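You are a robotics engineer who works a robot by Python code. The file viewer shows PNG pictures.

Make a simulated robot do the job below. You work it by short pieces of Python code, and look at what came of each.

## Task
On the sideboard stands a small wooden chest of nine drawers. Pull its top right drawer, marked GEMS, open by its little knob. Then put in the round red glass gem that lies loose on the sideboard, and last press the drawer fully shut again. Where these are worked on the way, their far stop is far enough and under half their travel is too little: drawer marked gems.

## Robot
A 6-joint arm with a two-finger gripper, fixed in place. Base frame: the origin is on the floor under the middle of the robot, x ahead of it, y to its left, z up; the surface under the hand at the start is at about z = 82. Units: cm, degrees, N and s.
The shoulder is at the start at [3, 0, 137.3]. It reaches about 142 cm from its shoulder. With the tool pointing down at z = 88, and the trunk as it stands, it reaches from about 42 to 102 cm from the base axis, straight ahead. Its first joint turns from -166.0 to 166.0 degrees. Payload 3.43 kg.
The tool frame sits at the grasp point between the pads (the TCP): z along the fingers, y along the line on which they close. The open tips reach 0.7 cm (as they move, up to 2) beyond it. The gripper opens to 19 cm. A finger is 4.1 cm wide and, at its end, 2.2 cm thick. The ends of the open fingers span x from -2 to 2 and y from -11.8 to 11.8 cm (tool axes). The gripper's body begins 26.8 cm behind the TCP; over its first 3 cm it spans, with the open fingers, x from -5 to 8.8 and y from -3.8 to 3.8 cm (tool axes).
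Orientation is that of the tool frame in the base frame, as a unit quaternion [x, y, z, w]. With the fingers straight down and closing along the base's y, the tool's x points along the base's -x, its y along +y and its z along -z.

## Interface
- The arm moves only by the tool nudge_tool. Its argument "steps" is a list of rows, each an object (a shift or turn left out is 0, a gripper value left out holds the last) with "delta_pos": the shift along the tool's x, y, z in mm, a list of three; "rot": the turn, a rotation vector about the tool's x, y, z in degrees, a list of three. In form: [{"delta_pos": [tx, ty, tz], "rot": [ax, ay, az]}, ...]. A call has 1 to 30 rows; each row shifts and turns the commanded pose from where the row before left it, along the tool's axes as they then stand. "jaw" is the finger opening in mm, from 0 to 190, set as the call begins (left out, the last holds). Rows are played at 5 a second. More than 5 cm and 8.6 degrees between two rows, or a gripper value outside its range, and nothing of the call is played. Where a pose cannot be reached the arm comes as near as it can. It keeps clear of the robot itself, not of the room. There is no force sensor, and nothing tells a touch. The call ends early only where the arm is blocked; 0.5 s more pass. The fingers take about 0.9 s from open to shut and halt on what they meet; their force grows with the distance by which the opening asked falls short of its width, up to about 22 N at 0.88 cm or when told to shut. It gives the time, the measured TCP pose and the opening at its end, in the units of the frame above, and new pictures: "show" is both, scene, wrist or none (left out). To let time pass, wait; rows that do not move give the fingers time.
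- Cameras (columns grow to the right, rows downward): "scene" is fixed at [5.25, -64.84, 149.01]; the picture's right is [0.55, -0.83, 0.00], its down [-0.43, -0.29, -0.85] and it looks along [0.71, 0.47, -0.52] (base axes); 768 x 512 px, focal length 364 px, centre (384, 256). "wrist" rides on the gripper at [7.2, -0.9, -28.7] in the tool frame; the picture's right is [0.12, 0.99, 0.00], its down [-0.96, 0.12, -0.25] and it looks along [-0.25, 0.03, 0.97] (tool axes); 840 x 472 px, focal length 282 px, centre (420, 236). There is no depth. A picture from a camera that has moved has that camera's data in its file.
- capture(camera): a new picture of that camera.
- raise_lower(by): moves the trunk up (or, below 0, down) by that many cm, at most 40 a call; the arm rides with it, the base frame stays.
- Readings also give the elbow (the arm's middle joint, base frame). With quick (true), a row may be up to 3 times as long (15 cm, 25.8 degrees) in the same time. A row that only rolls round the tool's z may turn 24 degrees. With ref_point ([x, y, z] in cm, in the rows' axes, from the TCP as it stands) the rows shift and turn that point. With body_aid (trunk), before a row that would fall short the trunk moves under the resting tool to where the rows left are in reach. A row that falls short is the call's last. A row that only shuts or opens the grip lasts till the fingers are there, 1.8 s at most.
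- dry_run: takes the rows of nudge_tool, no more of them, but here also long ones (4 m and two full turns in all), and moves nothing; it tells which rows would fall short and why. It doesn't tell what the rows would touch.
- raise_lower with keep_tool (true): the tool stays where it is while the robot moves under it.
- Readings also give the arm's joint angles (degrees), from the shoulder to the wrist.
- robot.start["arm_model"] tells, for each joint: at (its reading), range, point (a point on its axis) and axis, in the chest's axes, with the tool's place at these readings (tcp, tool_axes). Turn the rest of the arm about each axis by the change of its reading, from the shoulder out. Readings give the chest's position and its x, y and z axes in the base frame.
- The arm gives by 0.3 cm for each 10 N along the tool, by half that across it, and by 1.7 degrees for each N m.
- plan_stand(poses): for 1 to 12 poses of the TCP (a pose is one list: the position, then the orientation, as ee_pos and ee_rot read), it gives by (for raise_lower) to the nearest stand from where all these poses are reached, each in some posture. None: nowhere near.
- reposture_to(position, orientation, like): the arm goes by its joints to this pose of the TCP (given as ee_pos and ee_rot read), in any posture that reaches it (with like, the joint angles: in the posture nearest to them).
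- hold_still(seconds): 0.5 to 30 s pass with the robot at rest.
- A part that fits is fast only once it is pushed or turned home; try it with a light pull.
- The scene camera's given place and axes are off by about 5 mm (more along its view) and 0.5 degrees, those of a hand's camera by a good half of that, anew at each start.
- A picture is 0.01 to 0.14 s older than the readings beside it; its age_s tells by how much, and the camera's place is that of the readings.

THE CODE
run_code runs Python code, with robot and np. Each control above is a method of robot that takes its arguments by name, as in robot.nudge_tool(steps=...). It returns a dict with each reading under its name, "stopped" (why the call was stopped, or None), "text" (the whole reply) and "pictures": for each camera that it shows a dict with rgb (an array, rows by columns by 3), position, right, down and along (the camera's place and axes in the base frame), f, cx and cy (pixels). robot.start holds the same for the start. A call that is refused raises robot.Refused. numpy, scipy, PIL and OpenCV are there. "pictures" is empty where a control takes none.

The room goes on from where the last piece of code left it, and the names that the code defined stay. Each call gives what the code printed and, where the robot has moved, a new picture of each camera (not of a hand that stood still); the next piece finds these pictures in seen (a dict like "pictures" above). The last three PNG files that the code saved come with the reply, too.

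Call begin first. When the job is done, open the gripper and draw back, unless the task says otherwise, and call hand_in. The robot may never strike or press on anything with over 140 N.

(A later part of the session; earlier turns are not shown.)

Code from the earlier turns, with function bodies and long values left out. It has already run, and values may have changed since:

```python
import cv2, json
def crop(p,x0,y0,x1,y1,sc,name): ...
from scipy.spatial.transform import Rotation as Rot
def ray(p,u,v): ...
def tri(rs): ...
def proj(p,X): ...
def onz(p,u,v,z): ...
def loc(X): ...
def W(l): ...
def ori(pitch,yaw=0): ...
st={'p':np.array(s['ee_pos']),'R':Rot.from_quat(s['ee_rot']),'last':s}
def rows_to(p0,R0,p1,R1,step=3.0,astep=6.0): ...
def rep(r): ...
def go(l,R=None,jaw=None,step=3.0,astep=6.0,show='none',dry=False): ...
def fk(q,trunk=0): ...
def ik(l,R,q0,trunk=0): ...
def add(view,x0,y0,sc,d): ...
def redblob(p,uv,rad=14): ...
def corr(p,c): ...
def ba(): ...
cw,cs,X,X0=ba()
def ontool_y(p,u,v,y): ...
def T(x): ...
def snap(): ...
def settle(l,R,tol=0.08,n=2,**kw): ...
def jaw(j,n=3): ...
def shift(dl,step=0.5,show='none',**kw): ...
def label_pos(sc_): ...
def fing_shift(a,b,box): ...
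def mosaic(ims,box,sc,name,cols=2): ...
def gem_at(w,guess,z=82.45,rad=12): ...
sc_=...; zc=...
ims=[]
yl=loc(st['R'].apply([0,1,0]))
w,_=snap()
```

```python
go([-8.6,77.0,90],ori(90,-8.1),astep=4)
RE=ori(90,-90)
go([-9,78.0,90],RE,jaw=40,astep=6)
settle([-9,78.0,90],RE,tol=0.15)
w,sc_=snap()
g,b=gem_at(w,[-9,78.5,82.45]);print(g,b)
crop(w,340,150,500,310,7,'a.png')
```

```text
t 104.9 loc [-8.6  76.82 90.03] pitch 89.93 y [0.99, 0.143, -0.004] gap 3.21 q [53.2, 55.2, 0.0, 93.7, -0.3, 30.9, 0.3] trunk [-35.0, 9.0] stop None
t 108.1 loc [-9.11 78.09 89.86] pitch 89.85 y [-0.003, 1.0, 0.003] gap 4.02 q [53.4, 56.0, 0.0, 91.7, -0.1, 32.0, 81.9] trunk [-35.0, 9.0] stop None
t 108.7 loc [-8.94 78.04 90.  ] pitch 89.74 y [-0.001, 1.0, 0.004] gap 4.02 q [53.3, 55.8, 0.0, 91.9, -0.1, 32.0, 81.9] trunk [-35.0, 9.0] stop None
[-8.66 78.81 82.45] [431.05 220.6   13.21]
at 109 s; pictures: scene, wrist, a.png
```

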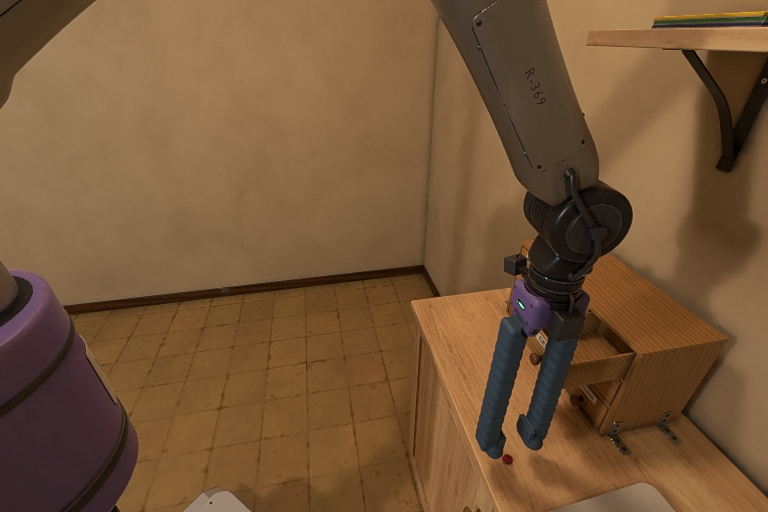

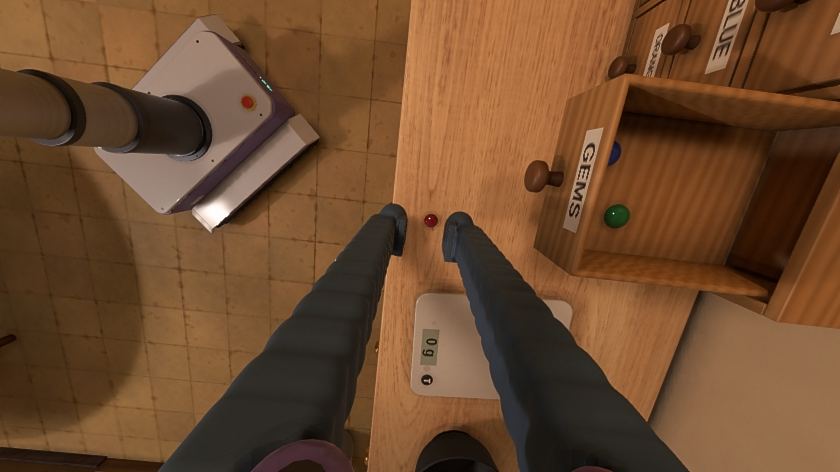

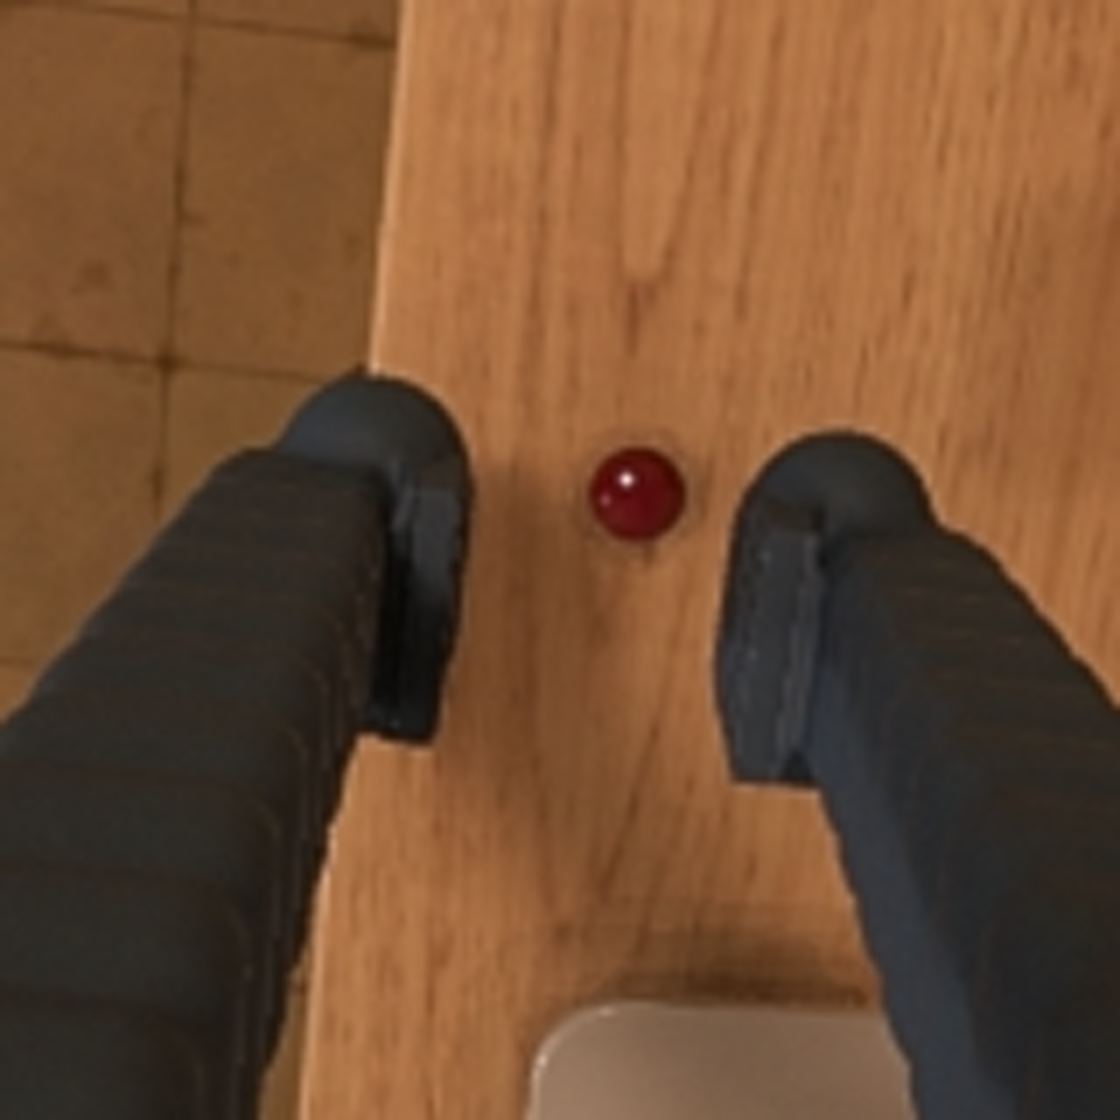

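```python
from scipy.ndimage import gaussian_filter1d,map_coordinates
def edge_D(w,alist,D0=73.3,plot=False):
    Wc=corr(w,cw);out=[]
    g=w['rgb'].astype(float).sum(2)
    Ds=np.arange(D0-1.2,D0+1.2,0.02)
    for a in alist:
        prof=np.zeros(len(Ds))
        for da in np.linspace(-.7,.7,8):
            uv=np.array([proj(Wc,W([a+da,D,82.0])) for D in Ds])-.5
            prof+=map_coordinates(g,[uv[:,1],uv[:,0]],order=3)
        d=gaussian_filter1d(prof,3,order=1);out.append(round(float(Ds[np.argmax(d)]),2))
    return out
print('edge',edge_D(w,[-3,0,3,-19]),'gem',g)
go([-8.8,78.7,84.6],RE,step=1);settle([-8.8,78.7,84.5],RE,tol=0.12)
shift([0,0,84.02-st['p'][2]],0.15)
w,_=snap();print('edge',edge_D(w,[-4,-1,3,-19]),'gem',gem_at(w,[-8.7,78.7,82.45]))
shift([0,-4.4,0],0.15)
w,sc_=snap()
shift([0,0.8,0],0.2)
w2,sc_=snap();print('edge',edge_D(w2,[-4,-1,3,-19]),'gem',gem_at(w2,[-8.7,75.7,82.45]))
mosaic([w,w2],(380,180,470,270),7,'a.png')
```

```text
edge [73.46, 73.44, 73.44, 73.46] gem [-8.66 78.81 82.45]
t 110.3 loc [-8.8  78.7  84.56] pitch 90.04 y [0.003, 1.0, -0.001] gap 4.02 q [53.1, 60.7, 0.0, 89.3, -0.2, 30.1, 81.9] trunk [-35.0, 9.0] stop None
t 111.4 loc [-8.93 78.64 84.1 ] pitch 90.04 y [0.003, 1.0, -0.001] gap 4.02 q [53.1, 61.1, 0.0, 89.2, -0.2, 29.7, 81.9] trunk [-35.0, 9.0] stop None
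edge [73.38, 73.38, 73.36, 73.84] gem (array([-8.37, 78.74, 82.45]), array([427.63, 231.9 ,  15.43]))
t 117.8 loc [-8.83 74.06 84.15] pitch 90.04 y [0.003, 1.0, -0.001] gap 4.02 q [53.6, 58.5, 0.0, 97.2, -0.3, 24.1, 81.4] trunk [-35.0, 9.0] stop None
t 119.0 loc [-8.99 75.02 84.19] pitch 90.04 y [0.003, 1.0, -0.001] gap 4.02 q [53.6, 59.1, 0.0, 95.6, -0.3, 25.4, 81.5] trunk [-35.0, 9.0] stop None
edge [73.48, 73.48, 73.46, 73.5] gem (array([-8.54, 75.53, 82.45]), array([430.6 , 233.37,  15.39]))
at 119 s; pictures: scene, wrist, a.png
```

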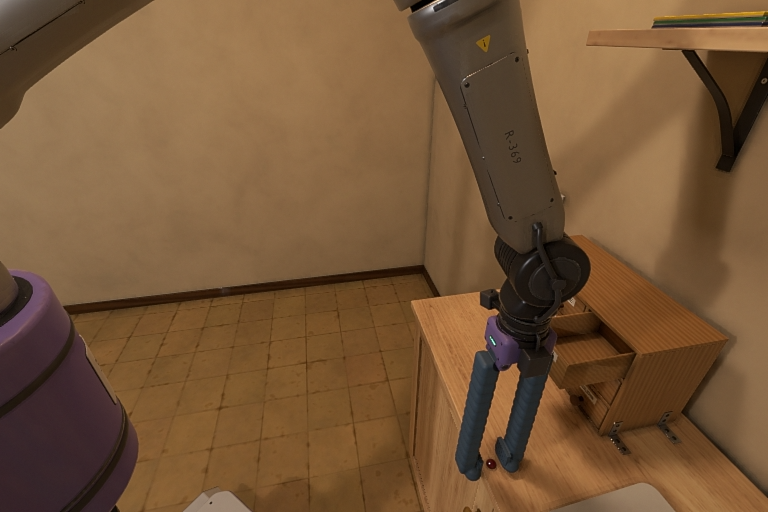

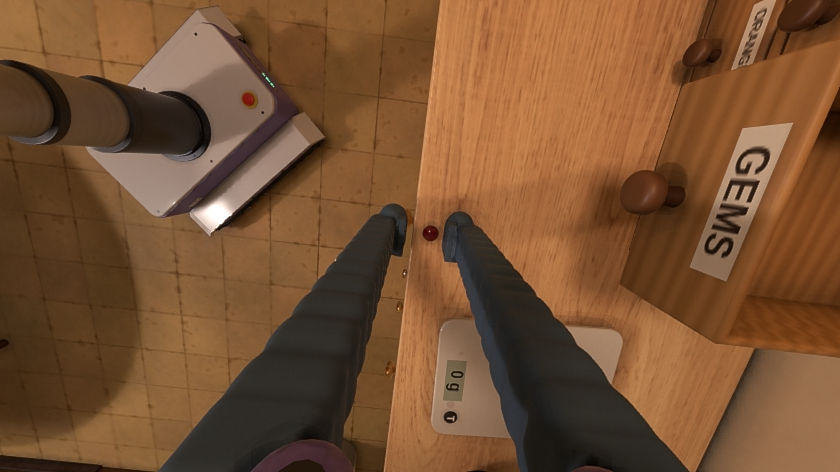

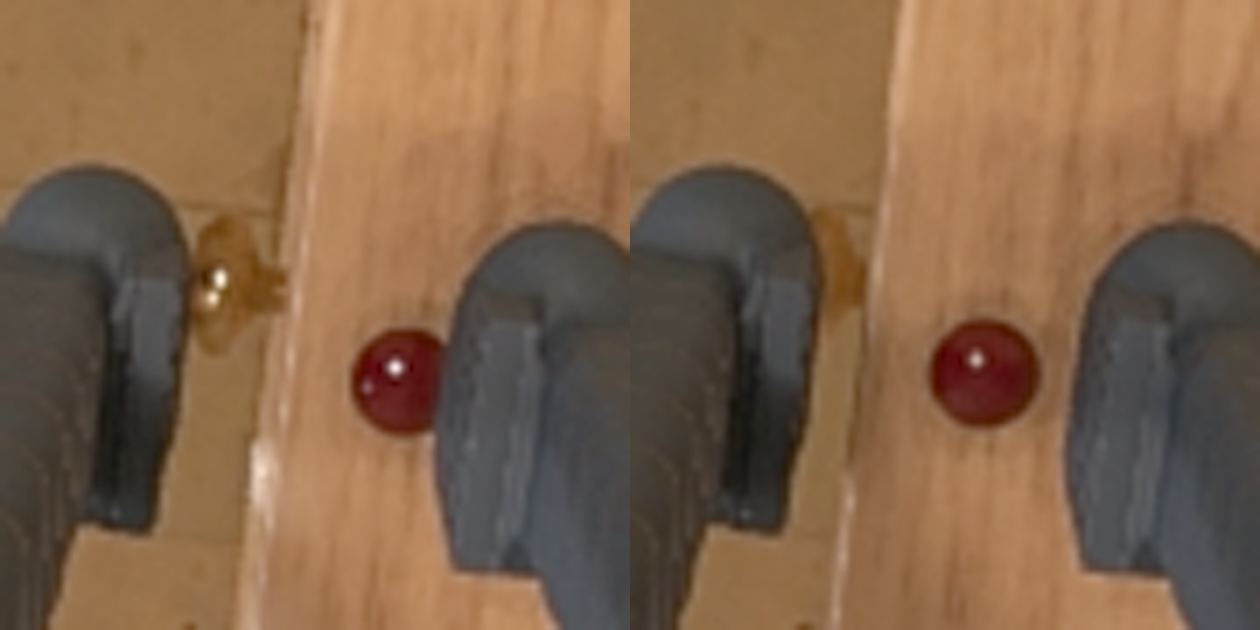

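```python
def RT(p,yaw=0): return ori(p,yaw)*Rot.from_euler('z',90,degrees=True)
rho=25;RP=RT(90-rho)
zt=np.array([0,np.sin(np.radians(rho)),-np.cos(np.radians(rho))]);yt=np.array([0,np.cos(np.radians(rho)),np.sin(np.radians(rho))])
def tcp_for(Ci,g): return np.array(Ci)-0.55*zt-(g/2+1.45)*yt
go([-8.9,75.0,89],RE,step=1.2)
go([-8.9,73.5,89],RT(90,-8.8),jaw=46)
go([-8.9,73.5,89],RT(65,-8.8),dry=True,astep=3)
go([-8.9,73.5,89],RT(65,-8.8),astep=3)
t0=tcp_for([-8.85,75.5+2.02+0.45,83.45],4.6);print(t0)
go(t0+[0,0,4.0],RP,step=1,astep=2);settle(t0+[0,0,4.0],RP,tol=0.12)
go(t0+[0,0,1.2],RP,step=0.5)
w,sc_=snap();print('edge',edge_D(w,[-4,-1,3,-19]),'gem',gem_at(w,[-8.6,75.5,82.45]))
crop(w,370,170,490,290,9,'a.png')
crop(sc_,440,410,540,510,10,'b.png')
```

```text
t 120.5 loc [-8.75 74.9  88.86] pitch 89.98 y [0.003, 1.0, 0.0] gap 4.02 q [53.5, 55.0, 0.0, 96.8, -0.2, 28.1, 81.5] trunk [-35.0, 9.0] stop None
t 121.3 loc [-8.96 73.48 89.06] pitch 90.00 y [-0.158, 0.987, -0.001] gap 4.58 q [54.0, 54.2, 0.0, 99.0, 0.6, 26.9, 89.5] trunk [-35.0, 9.0] stop None
every row is in reach
t 123.4 loc [-8.8  73.57 89.02] pitch 65.55 y [-0.137, 0.898, 0.418] gap 4.58 q [53.7, 51.3, 0.0, 124.5, 0.6, -20.5, 89.5] trunk [-35.0, 9.0] stop None
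[-8.85 74.34 82.36]
t 124.8 loc [-8.89 74.37 86.48] pitch 64.83 y [-0.003, 0.905, 0.425] gap 4.58 q [56.6, 54.4, 0.0, 122.7, -13.4, -22.4, 92.1] trunk [-35.0, 9.0] stop None
t 125.4 loc [-8.76 74.39 86.23] pitch 64.90 y [0.004, 0.906, 0.424] gap 4.58 q [56.6, 54.5, 0.0, 122.4, -13.9, -22.0, 92.3] trunk [-35.0, 9.0] stop None
t 126.0 loc [-8.92 74.27 86.29] pitch 65.09 y [-0.006, 0.907, 0.421] gap 4.58 q [56.5, 54.4, 0.0, 122.5, -13.2, -22.0, 92.2] trunk [-35.0, 9.0] stop None
t 127.6 loc [-8.87 74.37 83.62] pitch 65.02 y [0.008, 0.906, 0.422] gap 4.58 q [56.3, 57.2, 0.0, 121.4, -11.4, -23.4, 89.9] trunk [-35.0, 9.0] stop None
edge [73.24, 73.26, 73.24, 73.26] gem (array([-8.66, 75.25, 82.45]), array([429.6 , 233.42,  14.8 ]))
at 128 s; pictures: scene, wrist, a.png, b.png
```

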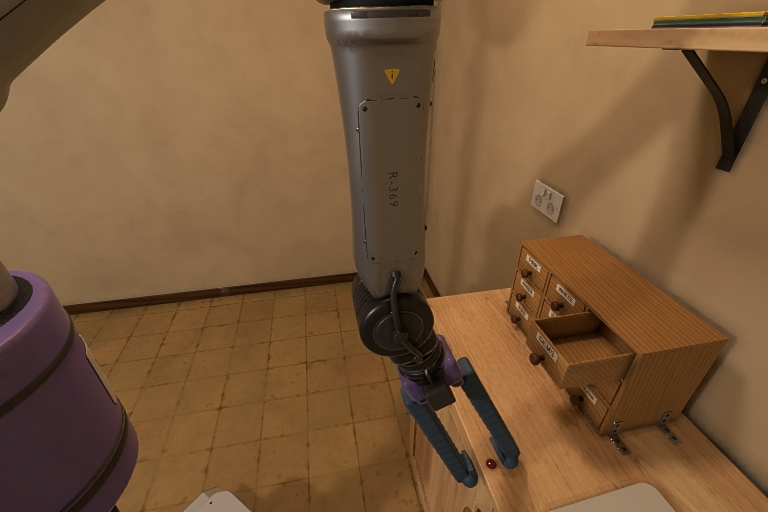

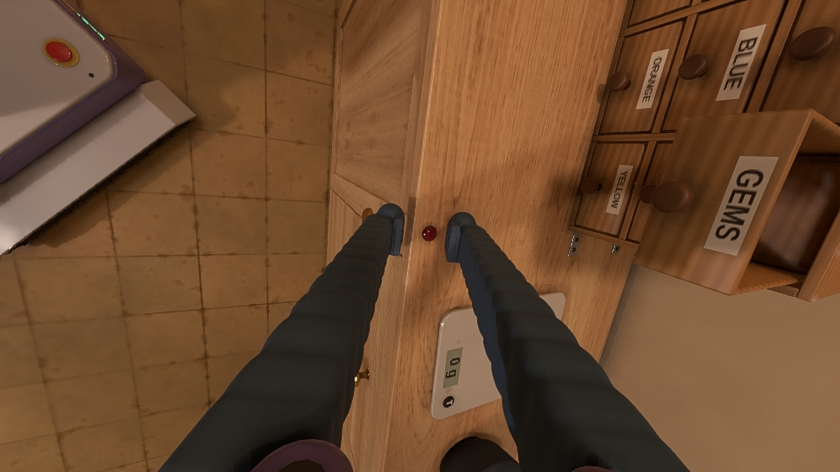

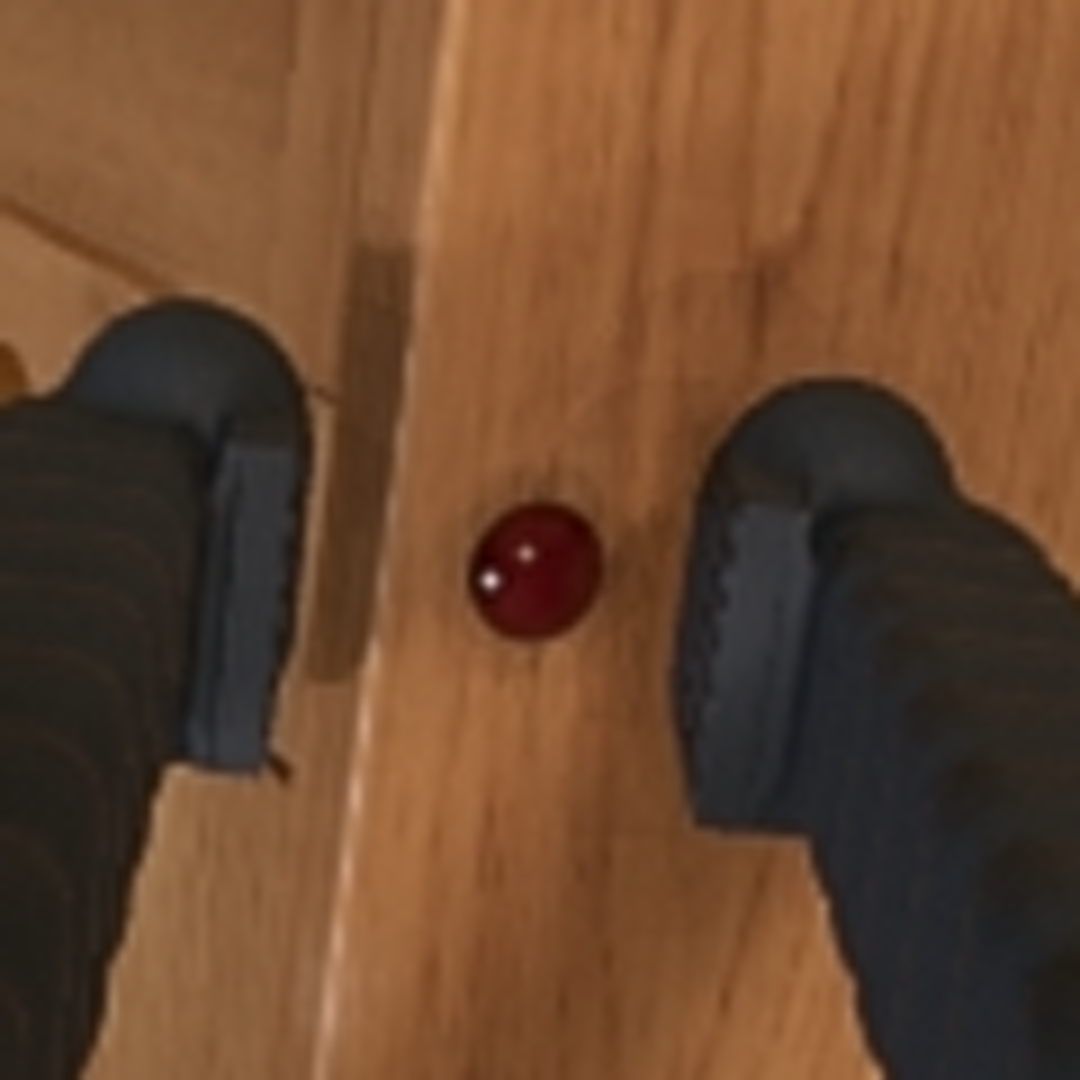

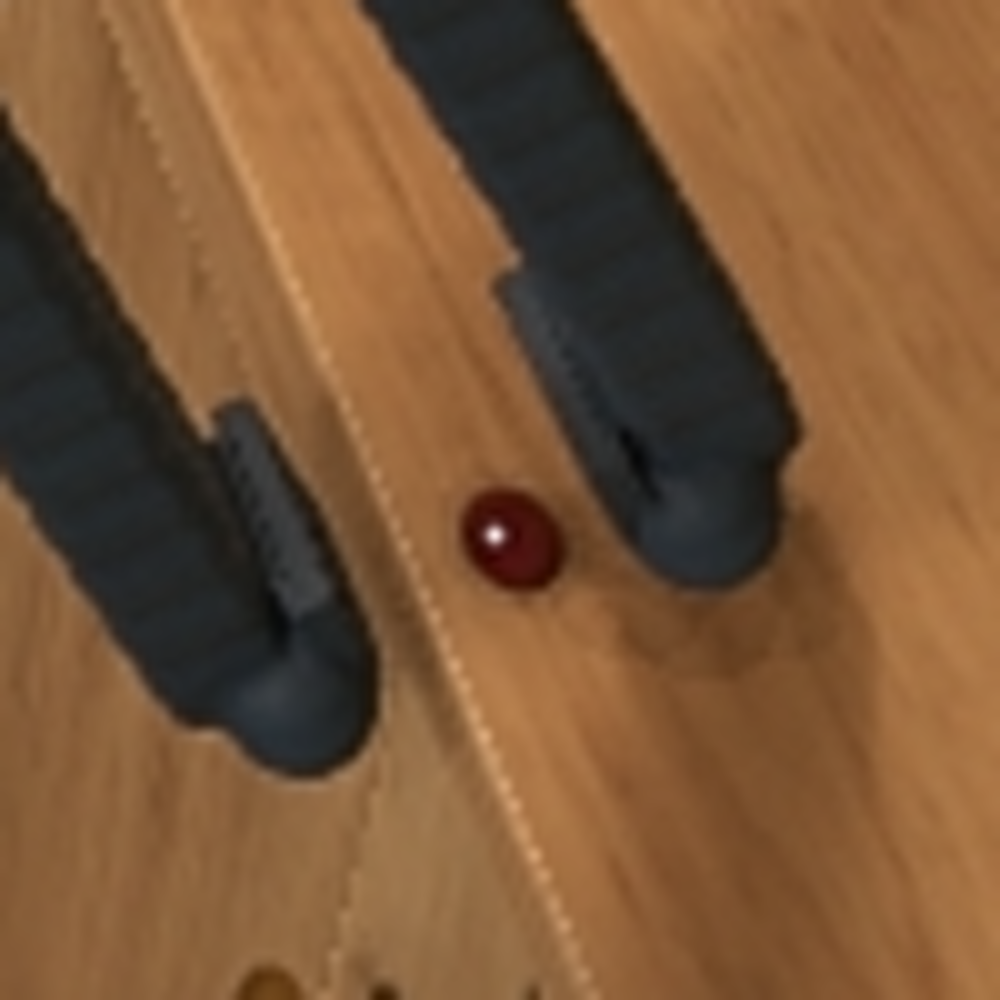

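```python
def status(guess,name=None):
    w,sc_=snap();E=np.median(edge_D(w,[-4,-2,-14,-16]));g,b=gem_at(w,guess,rad=10)
    gg=st['last']['finger_gap'];Ci=loc(st['p'])+0.55*zt+(gg/2+1.45)*yt;Co=Ci-(gg+2.9)*yt
    print('   edge %.2f gem'%E,g,'e=%.2f'%(g[1]-E),'px',b,'Ci',Ci,'Ci-gem %.2f'%(Ci[1]-g[1]),'outer clear %.2f'%(E-Co[1]-1.45))
    return w,sc_,E,g
shift([0,-0.15,-0.9],0.2);zc=82.7
for i in range(4):
    shift([0,0,-0.2],0.1);zc-=0.2;print('   cmd',zc)
    w,sc_,E,g=status([-8.6,75.25,82.45])
    if st['p'][2]-zc>0.22:break
crop(w,370,170,490,290,9,'a.png')
crop(sc_,440,410,540,510,10,'b.png')
```

```text
t 128.8 loc [-8.94 74.22 82.64] pitch 65.33 y [0.008, 0.909, 0.417] gap 4.58 q [56.3, 58.2, 0.0, 121.2, -11.2, -24.2, 89.5] trunk [-35.0, 9.0] stop None
t 129.4 loc [-8.89 74.31 82.64] pitch 65.33 y [0.008, 0.909, 0.417] gap 4.58 q [56.3, 58.3, 0.0, 121.1, -11.1, -24.2, 89.5] trunk [-35.0, 9.0] stop None
   cmd 82.5
   edge 73.39 gem [-8.71 75.51 82.45] e=2.12 px [435.46 235.46  13.26] Ci [-8.89 77.93 83.72] Ci-gem 2.43 outer clear 0.79
t 130.2 loc [-8.88 74.25 82.5 ] pitch 65.26 y [0.006, 0.908, 0.418] gap 4.58 q [56.2, 58.5, 0.0, 121.1, -10.9, -24.4, 89.4] trunk [-35.0, 9.0] stop None
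   cmd 82.3
   edge 73.27 gem [-8.55 75.38 82.45] e=2.11 px [436.08 236.05  12.77] Ci [-8.88 77.87 83.58] Ci-gem 2.49 outer clear 0.73
t 130.8 loc [-8.87 74.23 82.45] pitch 64.71 y [0.004, 0.904, 0.427] gap 4.58 q [56.3, 58.7, 0.0, 121.4, -11.0, -25.3, 89.4] trunk [-35.0, 9.0] stop None
   cmd 82.1
   edge 73.23 gem [-8.67 75.42 82.45] e=2.19 px [436.94 236.27  12.57] Ci [-8.87 77.85 83.53] Ci-gem 2.43 outer clear 0.71
at 131 s; pictures: scene, wrist, a.png, b.png
```

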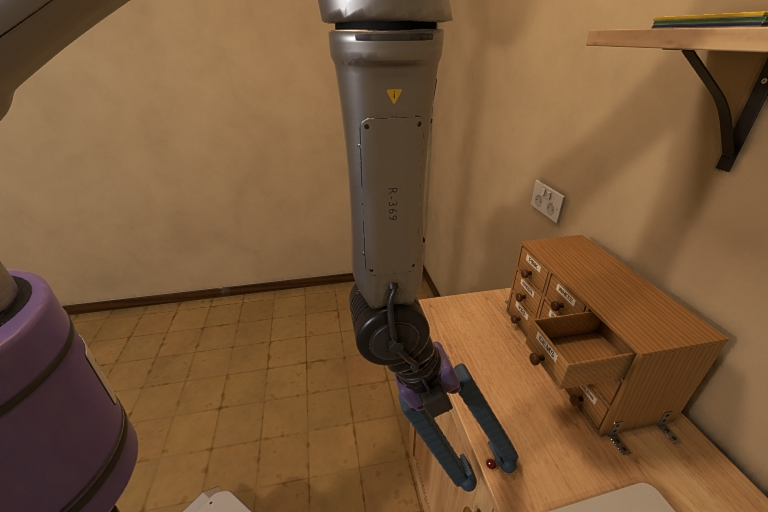

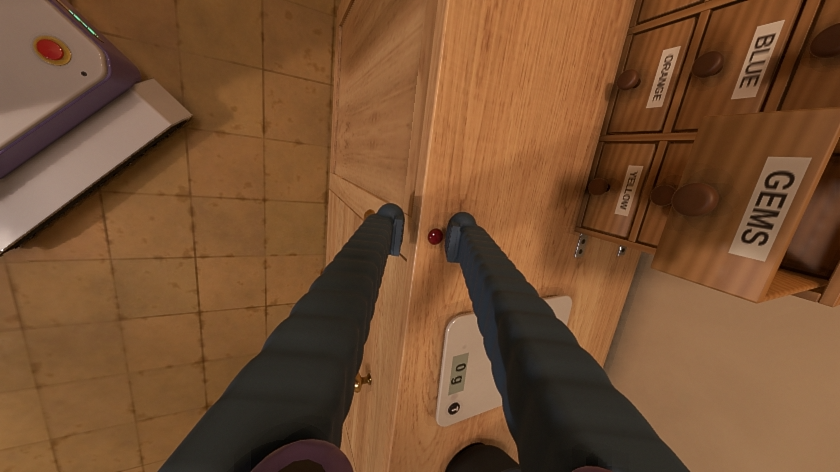

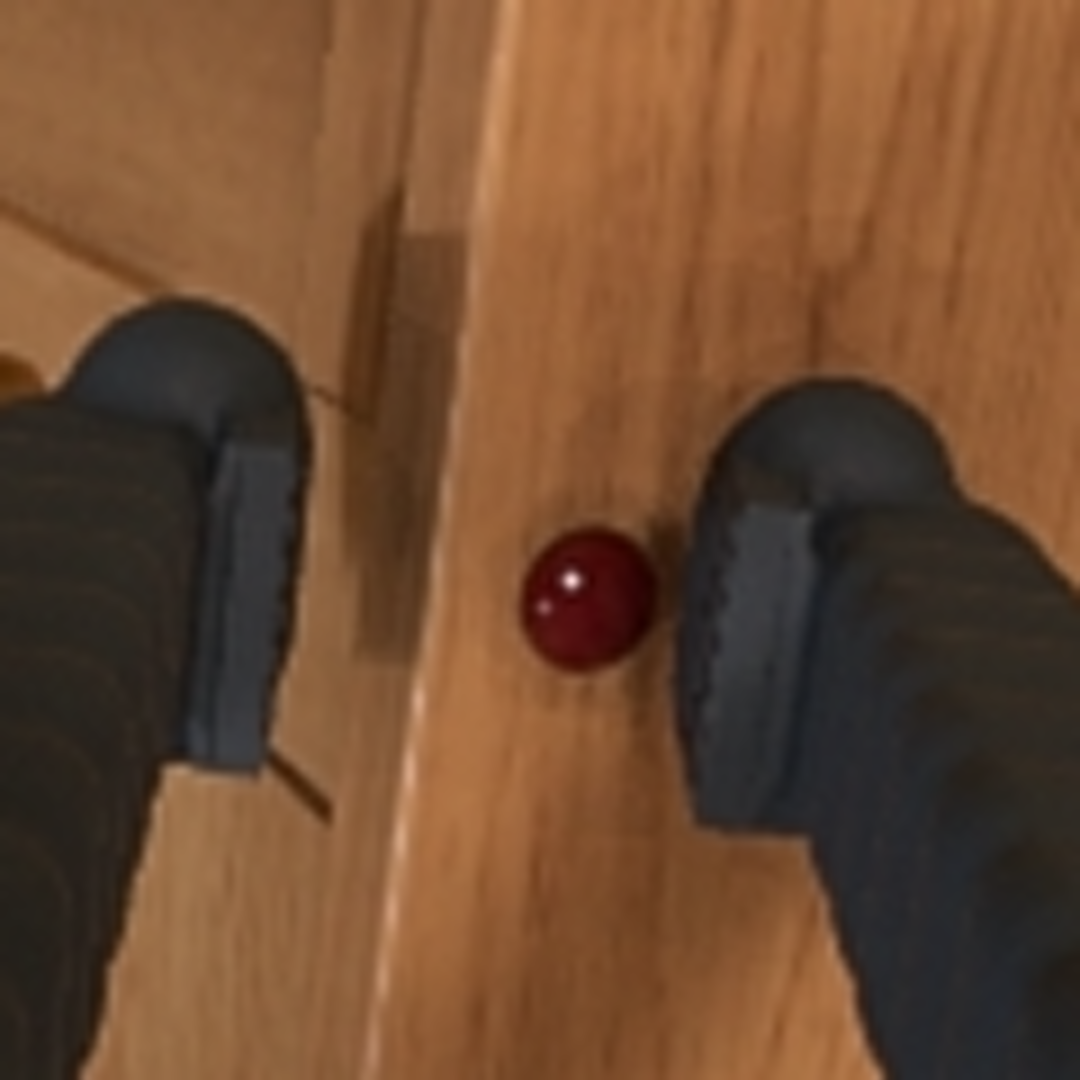

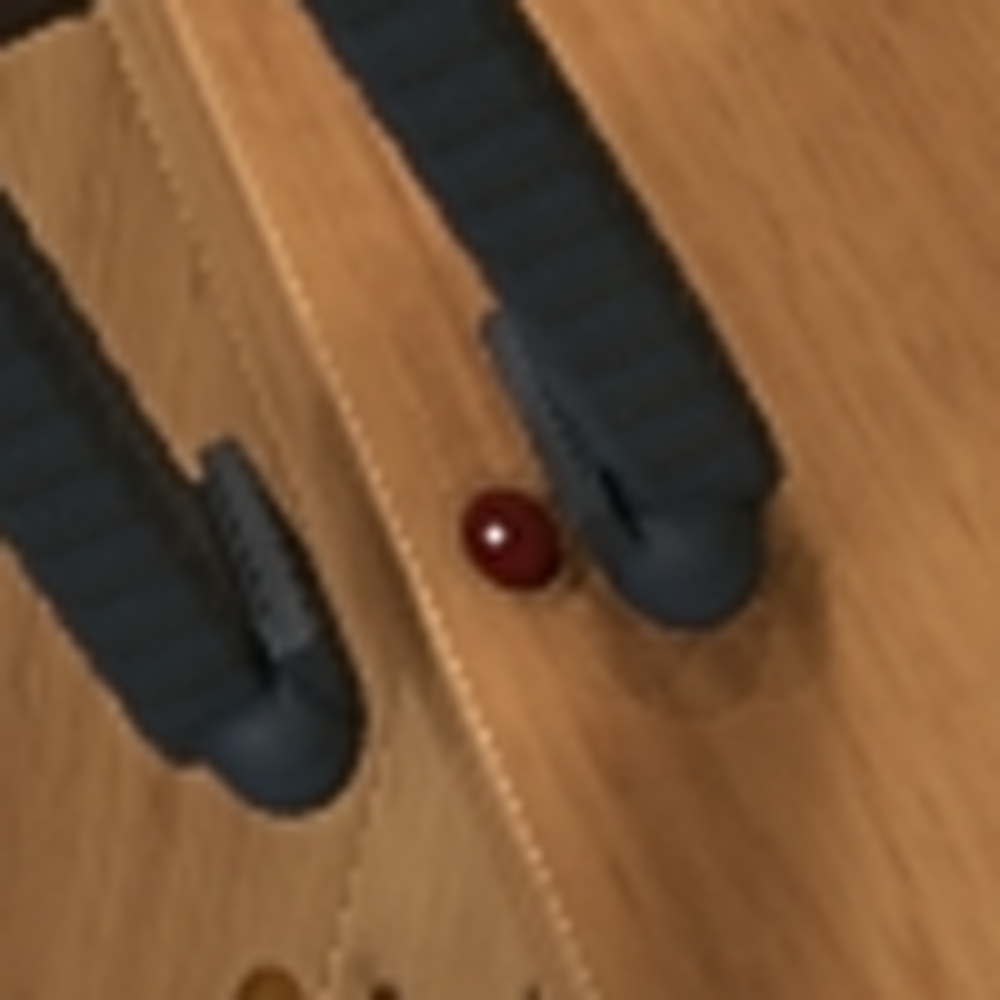

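```python
def redblob(p,uv,rad=14):
    u,v=np.round(uv).astype(int);rad=max(rad,13)
    im=cv2.resize(np.ascontiguousarray(p['rgb'][max(v-rad,0):v+rad,u-rad:u+rad]),None,fx=4,fy=4,interpolation=cv2.INTER_CUBIC).astype(float)
    m=(im[...,0]>2.3*im[...,1]+2)
    from scipy.ndimage import binary_fill_holes,label,binary_closing
    m=binary_fill_holes(binary_closing(m,iterations=3));lab,n=label(m)
    if n==0:return u,v,0
    m=lab==(np.argmax(np.bincount(lab.ravel())[1:])+1);ys,xs=np.nonzero(m)
    return (xs.mean()+.5)/4+u-rad,(ys.mean()+.5)/4+max(v-rad,0),2*np.sqrt(m.sum()/np.pi)/4
shift([0,0,0.35],0.12)
w,sc_,E,g=status([-8.6,75.3,82.45])
shift([0,-1.05,0],0.1)
w,sc_,E,g=status([-8.6,74.7,82.45]);ims=[w];sims=[sc_]
# narrow from 46 to 32 mm about the inner finger
shift(0.7*yt+[0,0.1,0],0.15)
jaw(32,3)
w,sc_,E,g=status([-8.6,74.7,82.45]);ims.append(w);sims.append(sc_)
mosaic(ims,(385,195,465,275),8,'a.png');mosaic(sims,(450,435,520,505),9,'b.png')
```

```text
t 131.5 loc [-8.86 74.24 82.48] pitch 64.86 y [0.004, 0.905, 0.425] gap 4.58 q [56.3, 58.6, 0.0, 121.3, -11.0, -25.0, 89.5] trunk [-35.0, 9.0] stop None
   edge 73.28 gem [-8.63 75.28 82.45] e=2.00 px [435.4  236.61  15.2 ] Ci [-8.86 77.86 83.56] Ci-gem 2.58 outer clear 0.75
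t 134.0 loc [-8.87 73.18 82.54] pitch 65.00 y [0.005, 0.906, 0.423] gap 4.58 q [56.6, 58.3, 0.0, 122.8, -10.7, -26.1, 88.8] trunk [-35.0, 9.0] stop None
   edge 73.32 gem [-8.62 74.56 82.45] e=1.24 px [438.   236.27  14.73] Ci [-8.87 76.8  83.62] Ci-gem 2.24 outer clear 1.85
t 135.5 loc [-8.87 73.86 82.69] pitch 65.12 y [0.006, 0.907, 0.421] gap 4.58 q [56.4, 58.1, 0.0, 121.8, -11.0, -24.9, 89.3] trunk [-35.0, 9.0] stop None
t 136.5 loc [-8.9  73.96 82.89] pitch 65.12 y [0.006, 0.907, 0.421] gap 3.2 q [56.3, 58.1, 0.0, 121.8, -10.9, -24.8, 89.3] trunk [-35.0, 9.0] stop None
   edge 73.14 gem [-8.55 74.39 82.45] e=1.25 px [430.74 236.03  15.  ] Ci [-8.9  76.95 83.68] Ci-gem 2.56 outer clear 0.27
at 137 s; pictures: scene, wrist, a.png, b.png
```

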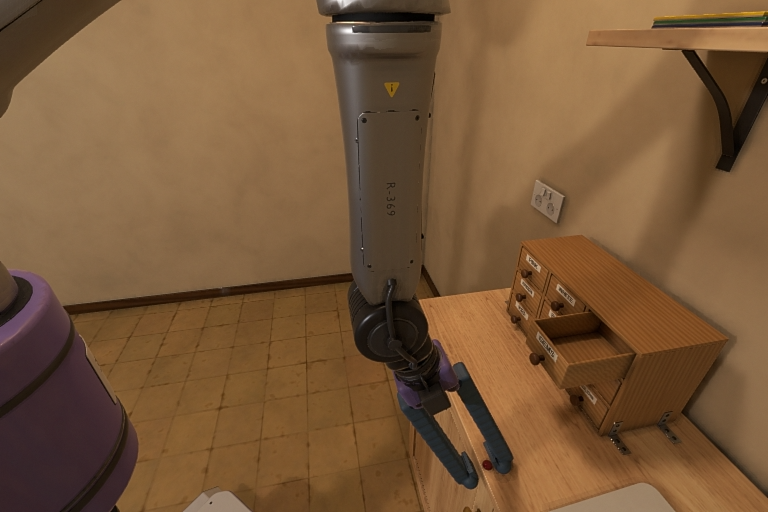

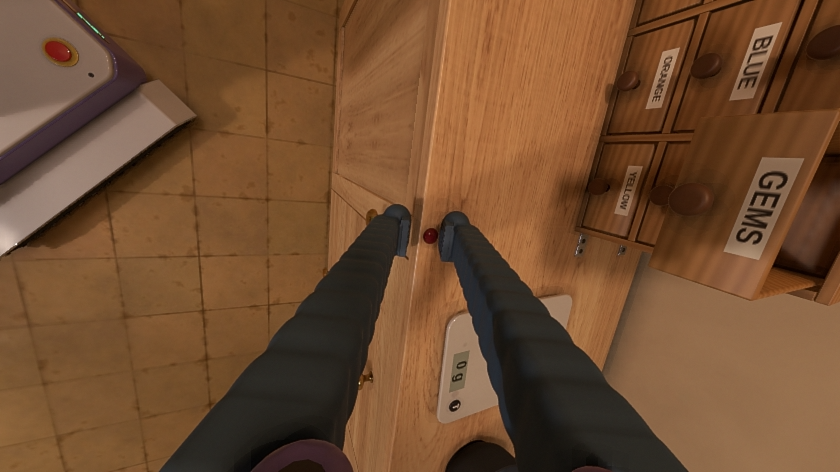

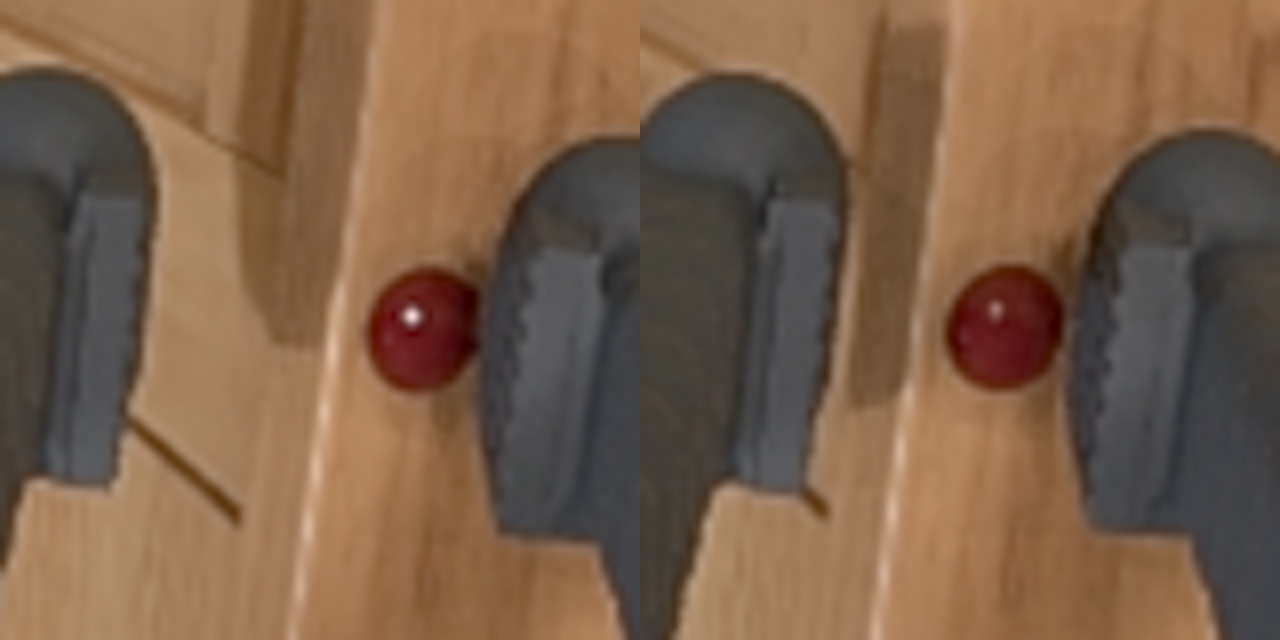

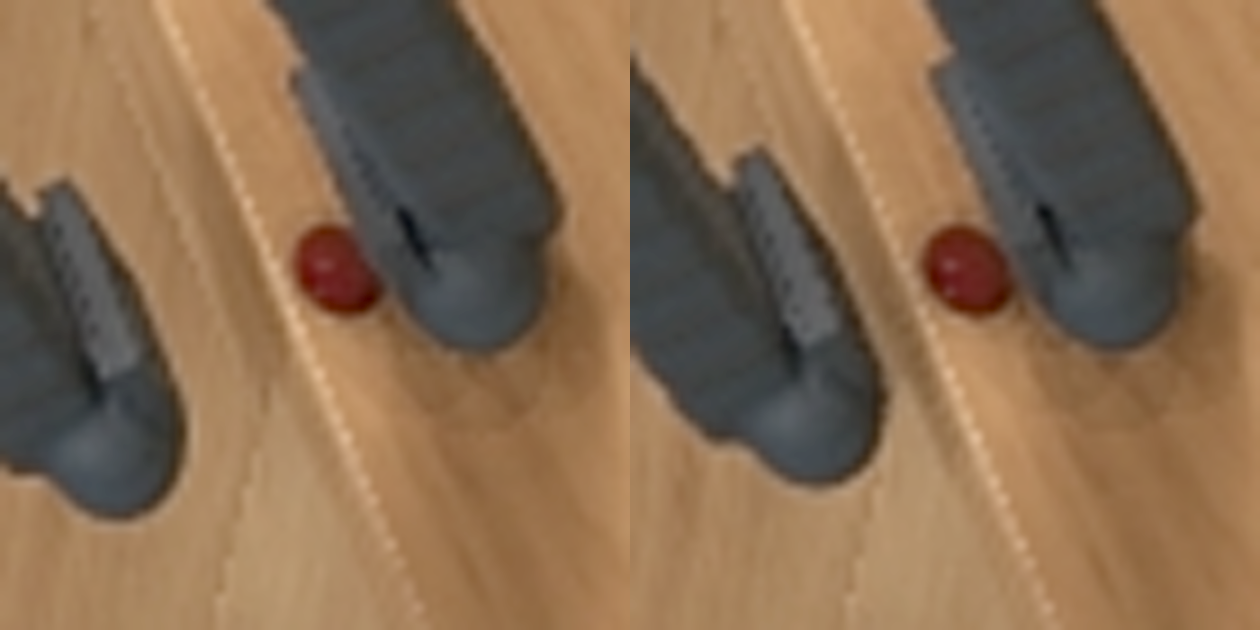

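```python
shift([0,-0.3,0.0],0.1)
w,sc_,E,g=status([-8.6,74.3,82.45]);ims=[w];sims=[sc_]
for j in (28,24,20):
    jaw(j,3)
    w,sc_,E,g=status([-8.6,g[1]-0.1,82.45]);ims.append(w);sims.append(sc_)
    if j==28: shift([0,0,0.12],0.06)
    if g[1]-E<0.6:break
mosaic(ims,(390,200,460,270),8,'a.png');mosaic(sims,(455,440,515,500),9,'b.png')
```

```text
t 137.4 loc [-8.9  73.65 82.84] pitch 65.12 y [0.006, 0.907, 0.421] gap 3.2 q [56.4, 58.1, 0.0, 122.2, -10.8, -25.1, 89.2] trunk [-35.0, 9.0] stop None
   edge 73.40 gem [-8.78 74.53 82.45] e=1.13 px [431.66 235.87  14.82] Ci [-8.9  76.64 83.63] Ci-gem 2.12 outer clear 0.84
t 138.4 loc [-8.93 73.63 82.85] pitch 64.96 y [0.004, 0.906, 0.423] gap 2.87 q [56.4, 58.1, 0.0, 122.3, -10.7, -25.4, 89.1] trunk [-35.0, 9.0] stop None
   edge 73.40 gem [-8.8  74.28 82.45] e=0.88 px [429.74 235.82  14.94] Ci [-8.93 76.48 83.57] Ci-gem 2.20 outer clear 0.70
t 139.1 loc [-8.94 73.55 82.85] pitch 65.22 y [0.006, 0.908, 0.419] gap 2.8 q [56.4, 57.9, 0.0, 122.3, -10.9, -25.1, 89.1] trunk [-35.0, 9.0] stop None
t 140.1 loc [-8.92 73.68 82.91] pitch 65.24 y [0.005, 0.908, 0.419] gap 2.4 q [56.4, 57.9, 0.0, 122.1, -10.9, -24.8, 89.2] trunk [-35.0, 9.0] stop None
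   edge 73.43 gem [-8.72 74.16 82.45] e=0.73 px [427.8  235.24  14.79] Ci [-8.92 76.31 83.53] Ci-gem 2.16 outer clear 0.47
t 141.1 loc [-8.9  73.58 82.97] pitch 64.89 y [0.005, 0.905, 0.424] gap 2.01 q [56.6, 57.9, 0.0, 122.3, -11.6, -25.2, 89.8] trunk [-35.0, 9.0] stop None
   edge 73.33 gem [-8.6  73.87 82.45] e=0.54 px [426.3  235.24  14.82] Ci [-8.9  76.04 83.51] Ci-gem 2.17 outer clear 0.29
at 141 s; pictures: scene, wrist, a.png, b.png
```

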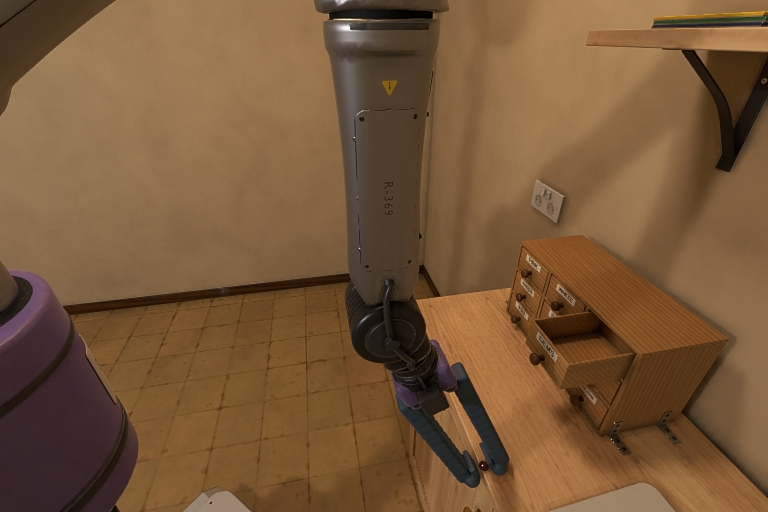

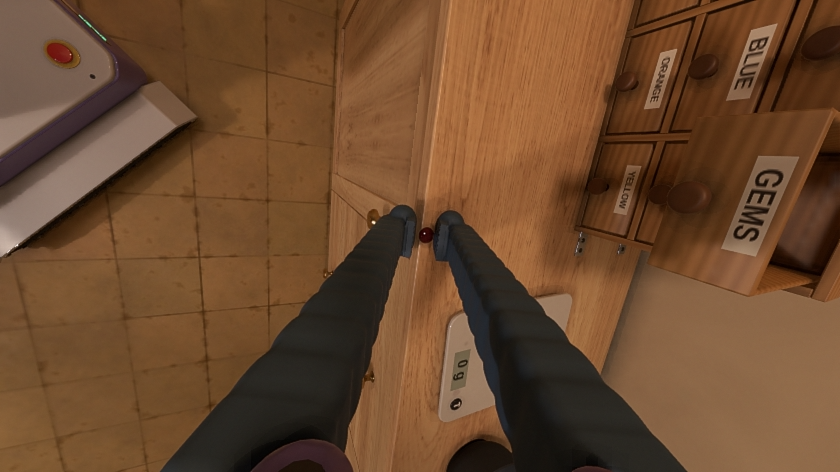

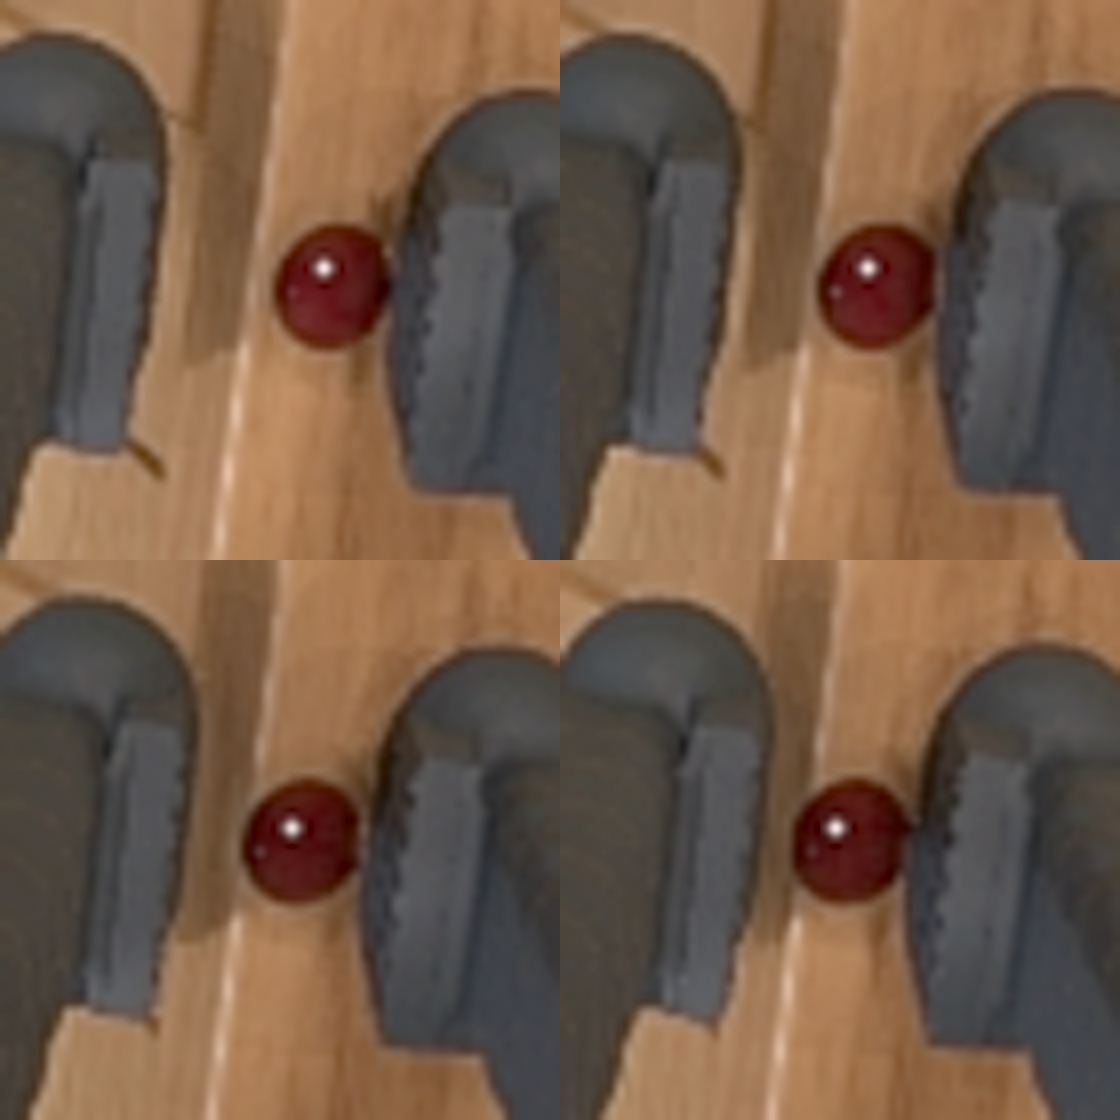

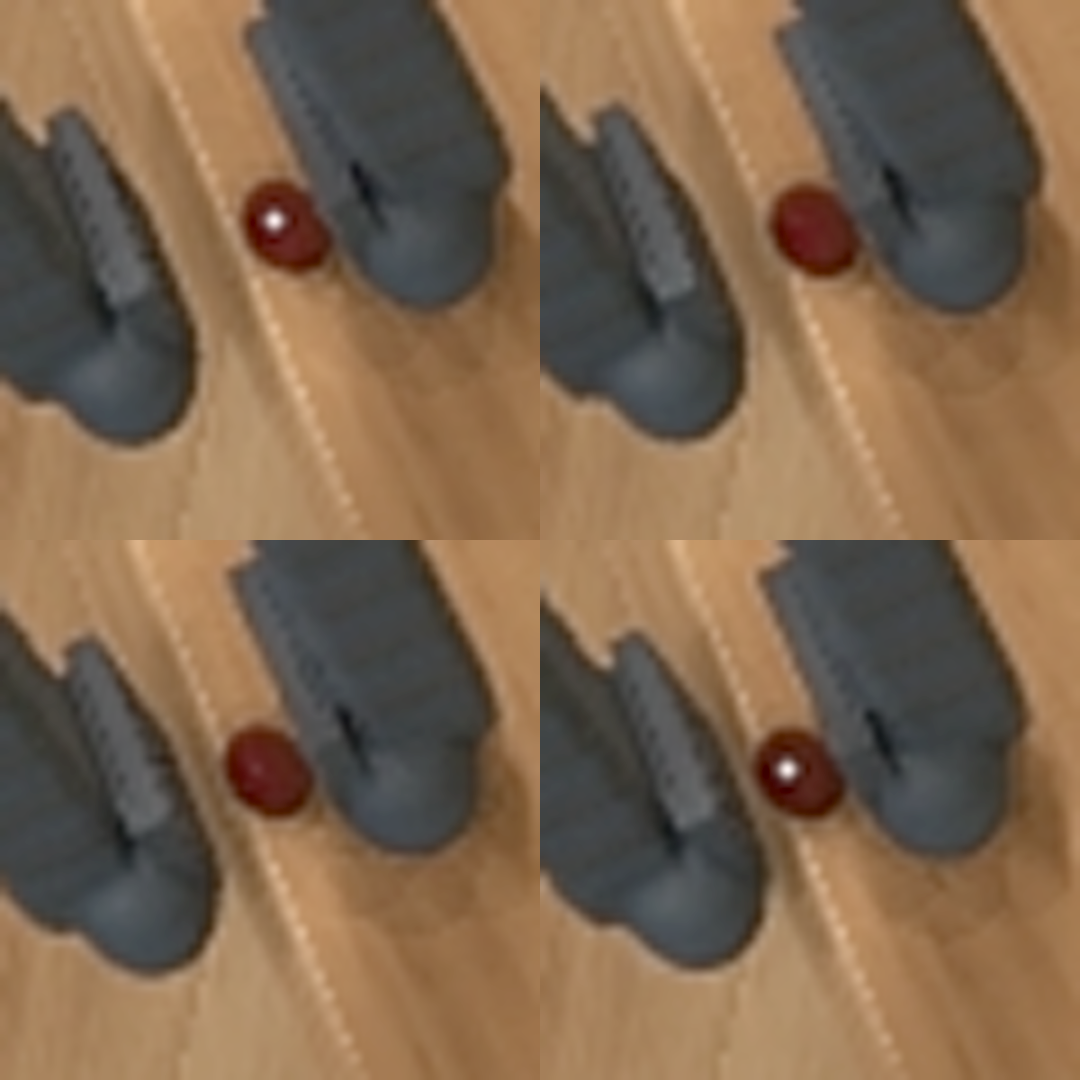

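```python
ims=[];sims=[]
for j in (16.5,12.5):
    jaw(j,3)
    w,sc_,E,g=status([-8.6,73.8,82.45]);ims.append(w);sims.append(sc_)
r=robot.hold_still(seconds=2);rep(r)
w,sc_,E,g=status([-8.6,73.8,82.45]);ims.append(w);sims.append(sc_)
mosaic(ims,(400,210,450,260),11,'a.png');mosaic(sims,(460,445,510,495),11,'b.png')
```

```text
t 141.9 loc [-8.81 73.75 83.06] pitch 64.77 y [0.004, 0.905, 0.426] gap 1.69 q [56.6, 57.9, 0.0, 122.4, -11.4, -25.5, 89.7] trunk [-35.0, 9.0] stop None
   edge 73.26 gem [-8.87 73.74 82.45] e=0.48 px [424.81 235.06  14.83] Ci [-8.81 76.06 83.53] Ci-gem 2.32 outer clear -0.09
t 142.9 loc [-8.83 73.8  83.08] pitch 64.50 y [0.004, 0.903, 0.431] gap 1.61 q [56.7, 58.0, 0.0, 122.5, -11.6, -26.0, 89.6] trunk [-35.0, 9.0] stop None
   edge 73.24 gem [-8.74 73.75 82.45] e=0.51 px [424.64 235.    14.82] Ci [-8.83 76.08 83.53] Ci-gem 2.33 outer clear -0.20
t 144.9 loc [-8.82 73.79 83.08] pitch 64.50 y [0.004, 0.903, 0.431] gap 1.61 q [56.7, 58.0, 0.0, 122.5, -11.6, -26.0, 89.6] trunk [-35.0, 9.0] stop None
   edge 73.23 gem [-8.74 73.73 82.45] e=0.50 px [424.61 234.98  14.86] Ci [-8.82 76.07 83.53] Ci-gem 2.34 outer clear -0.20
at 145 s; pictures: scene, wrist, a.png, b.png
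```

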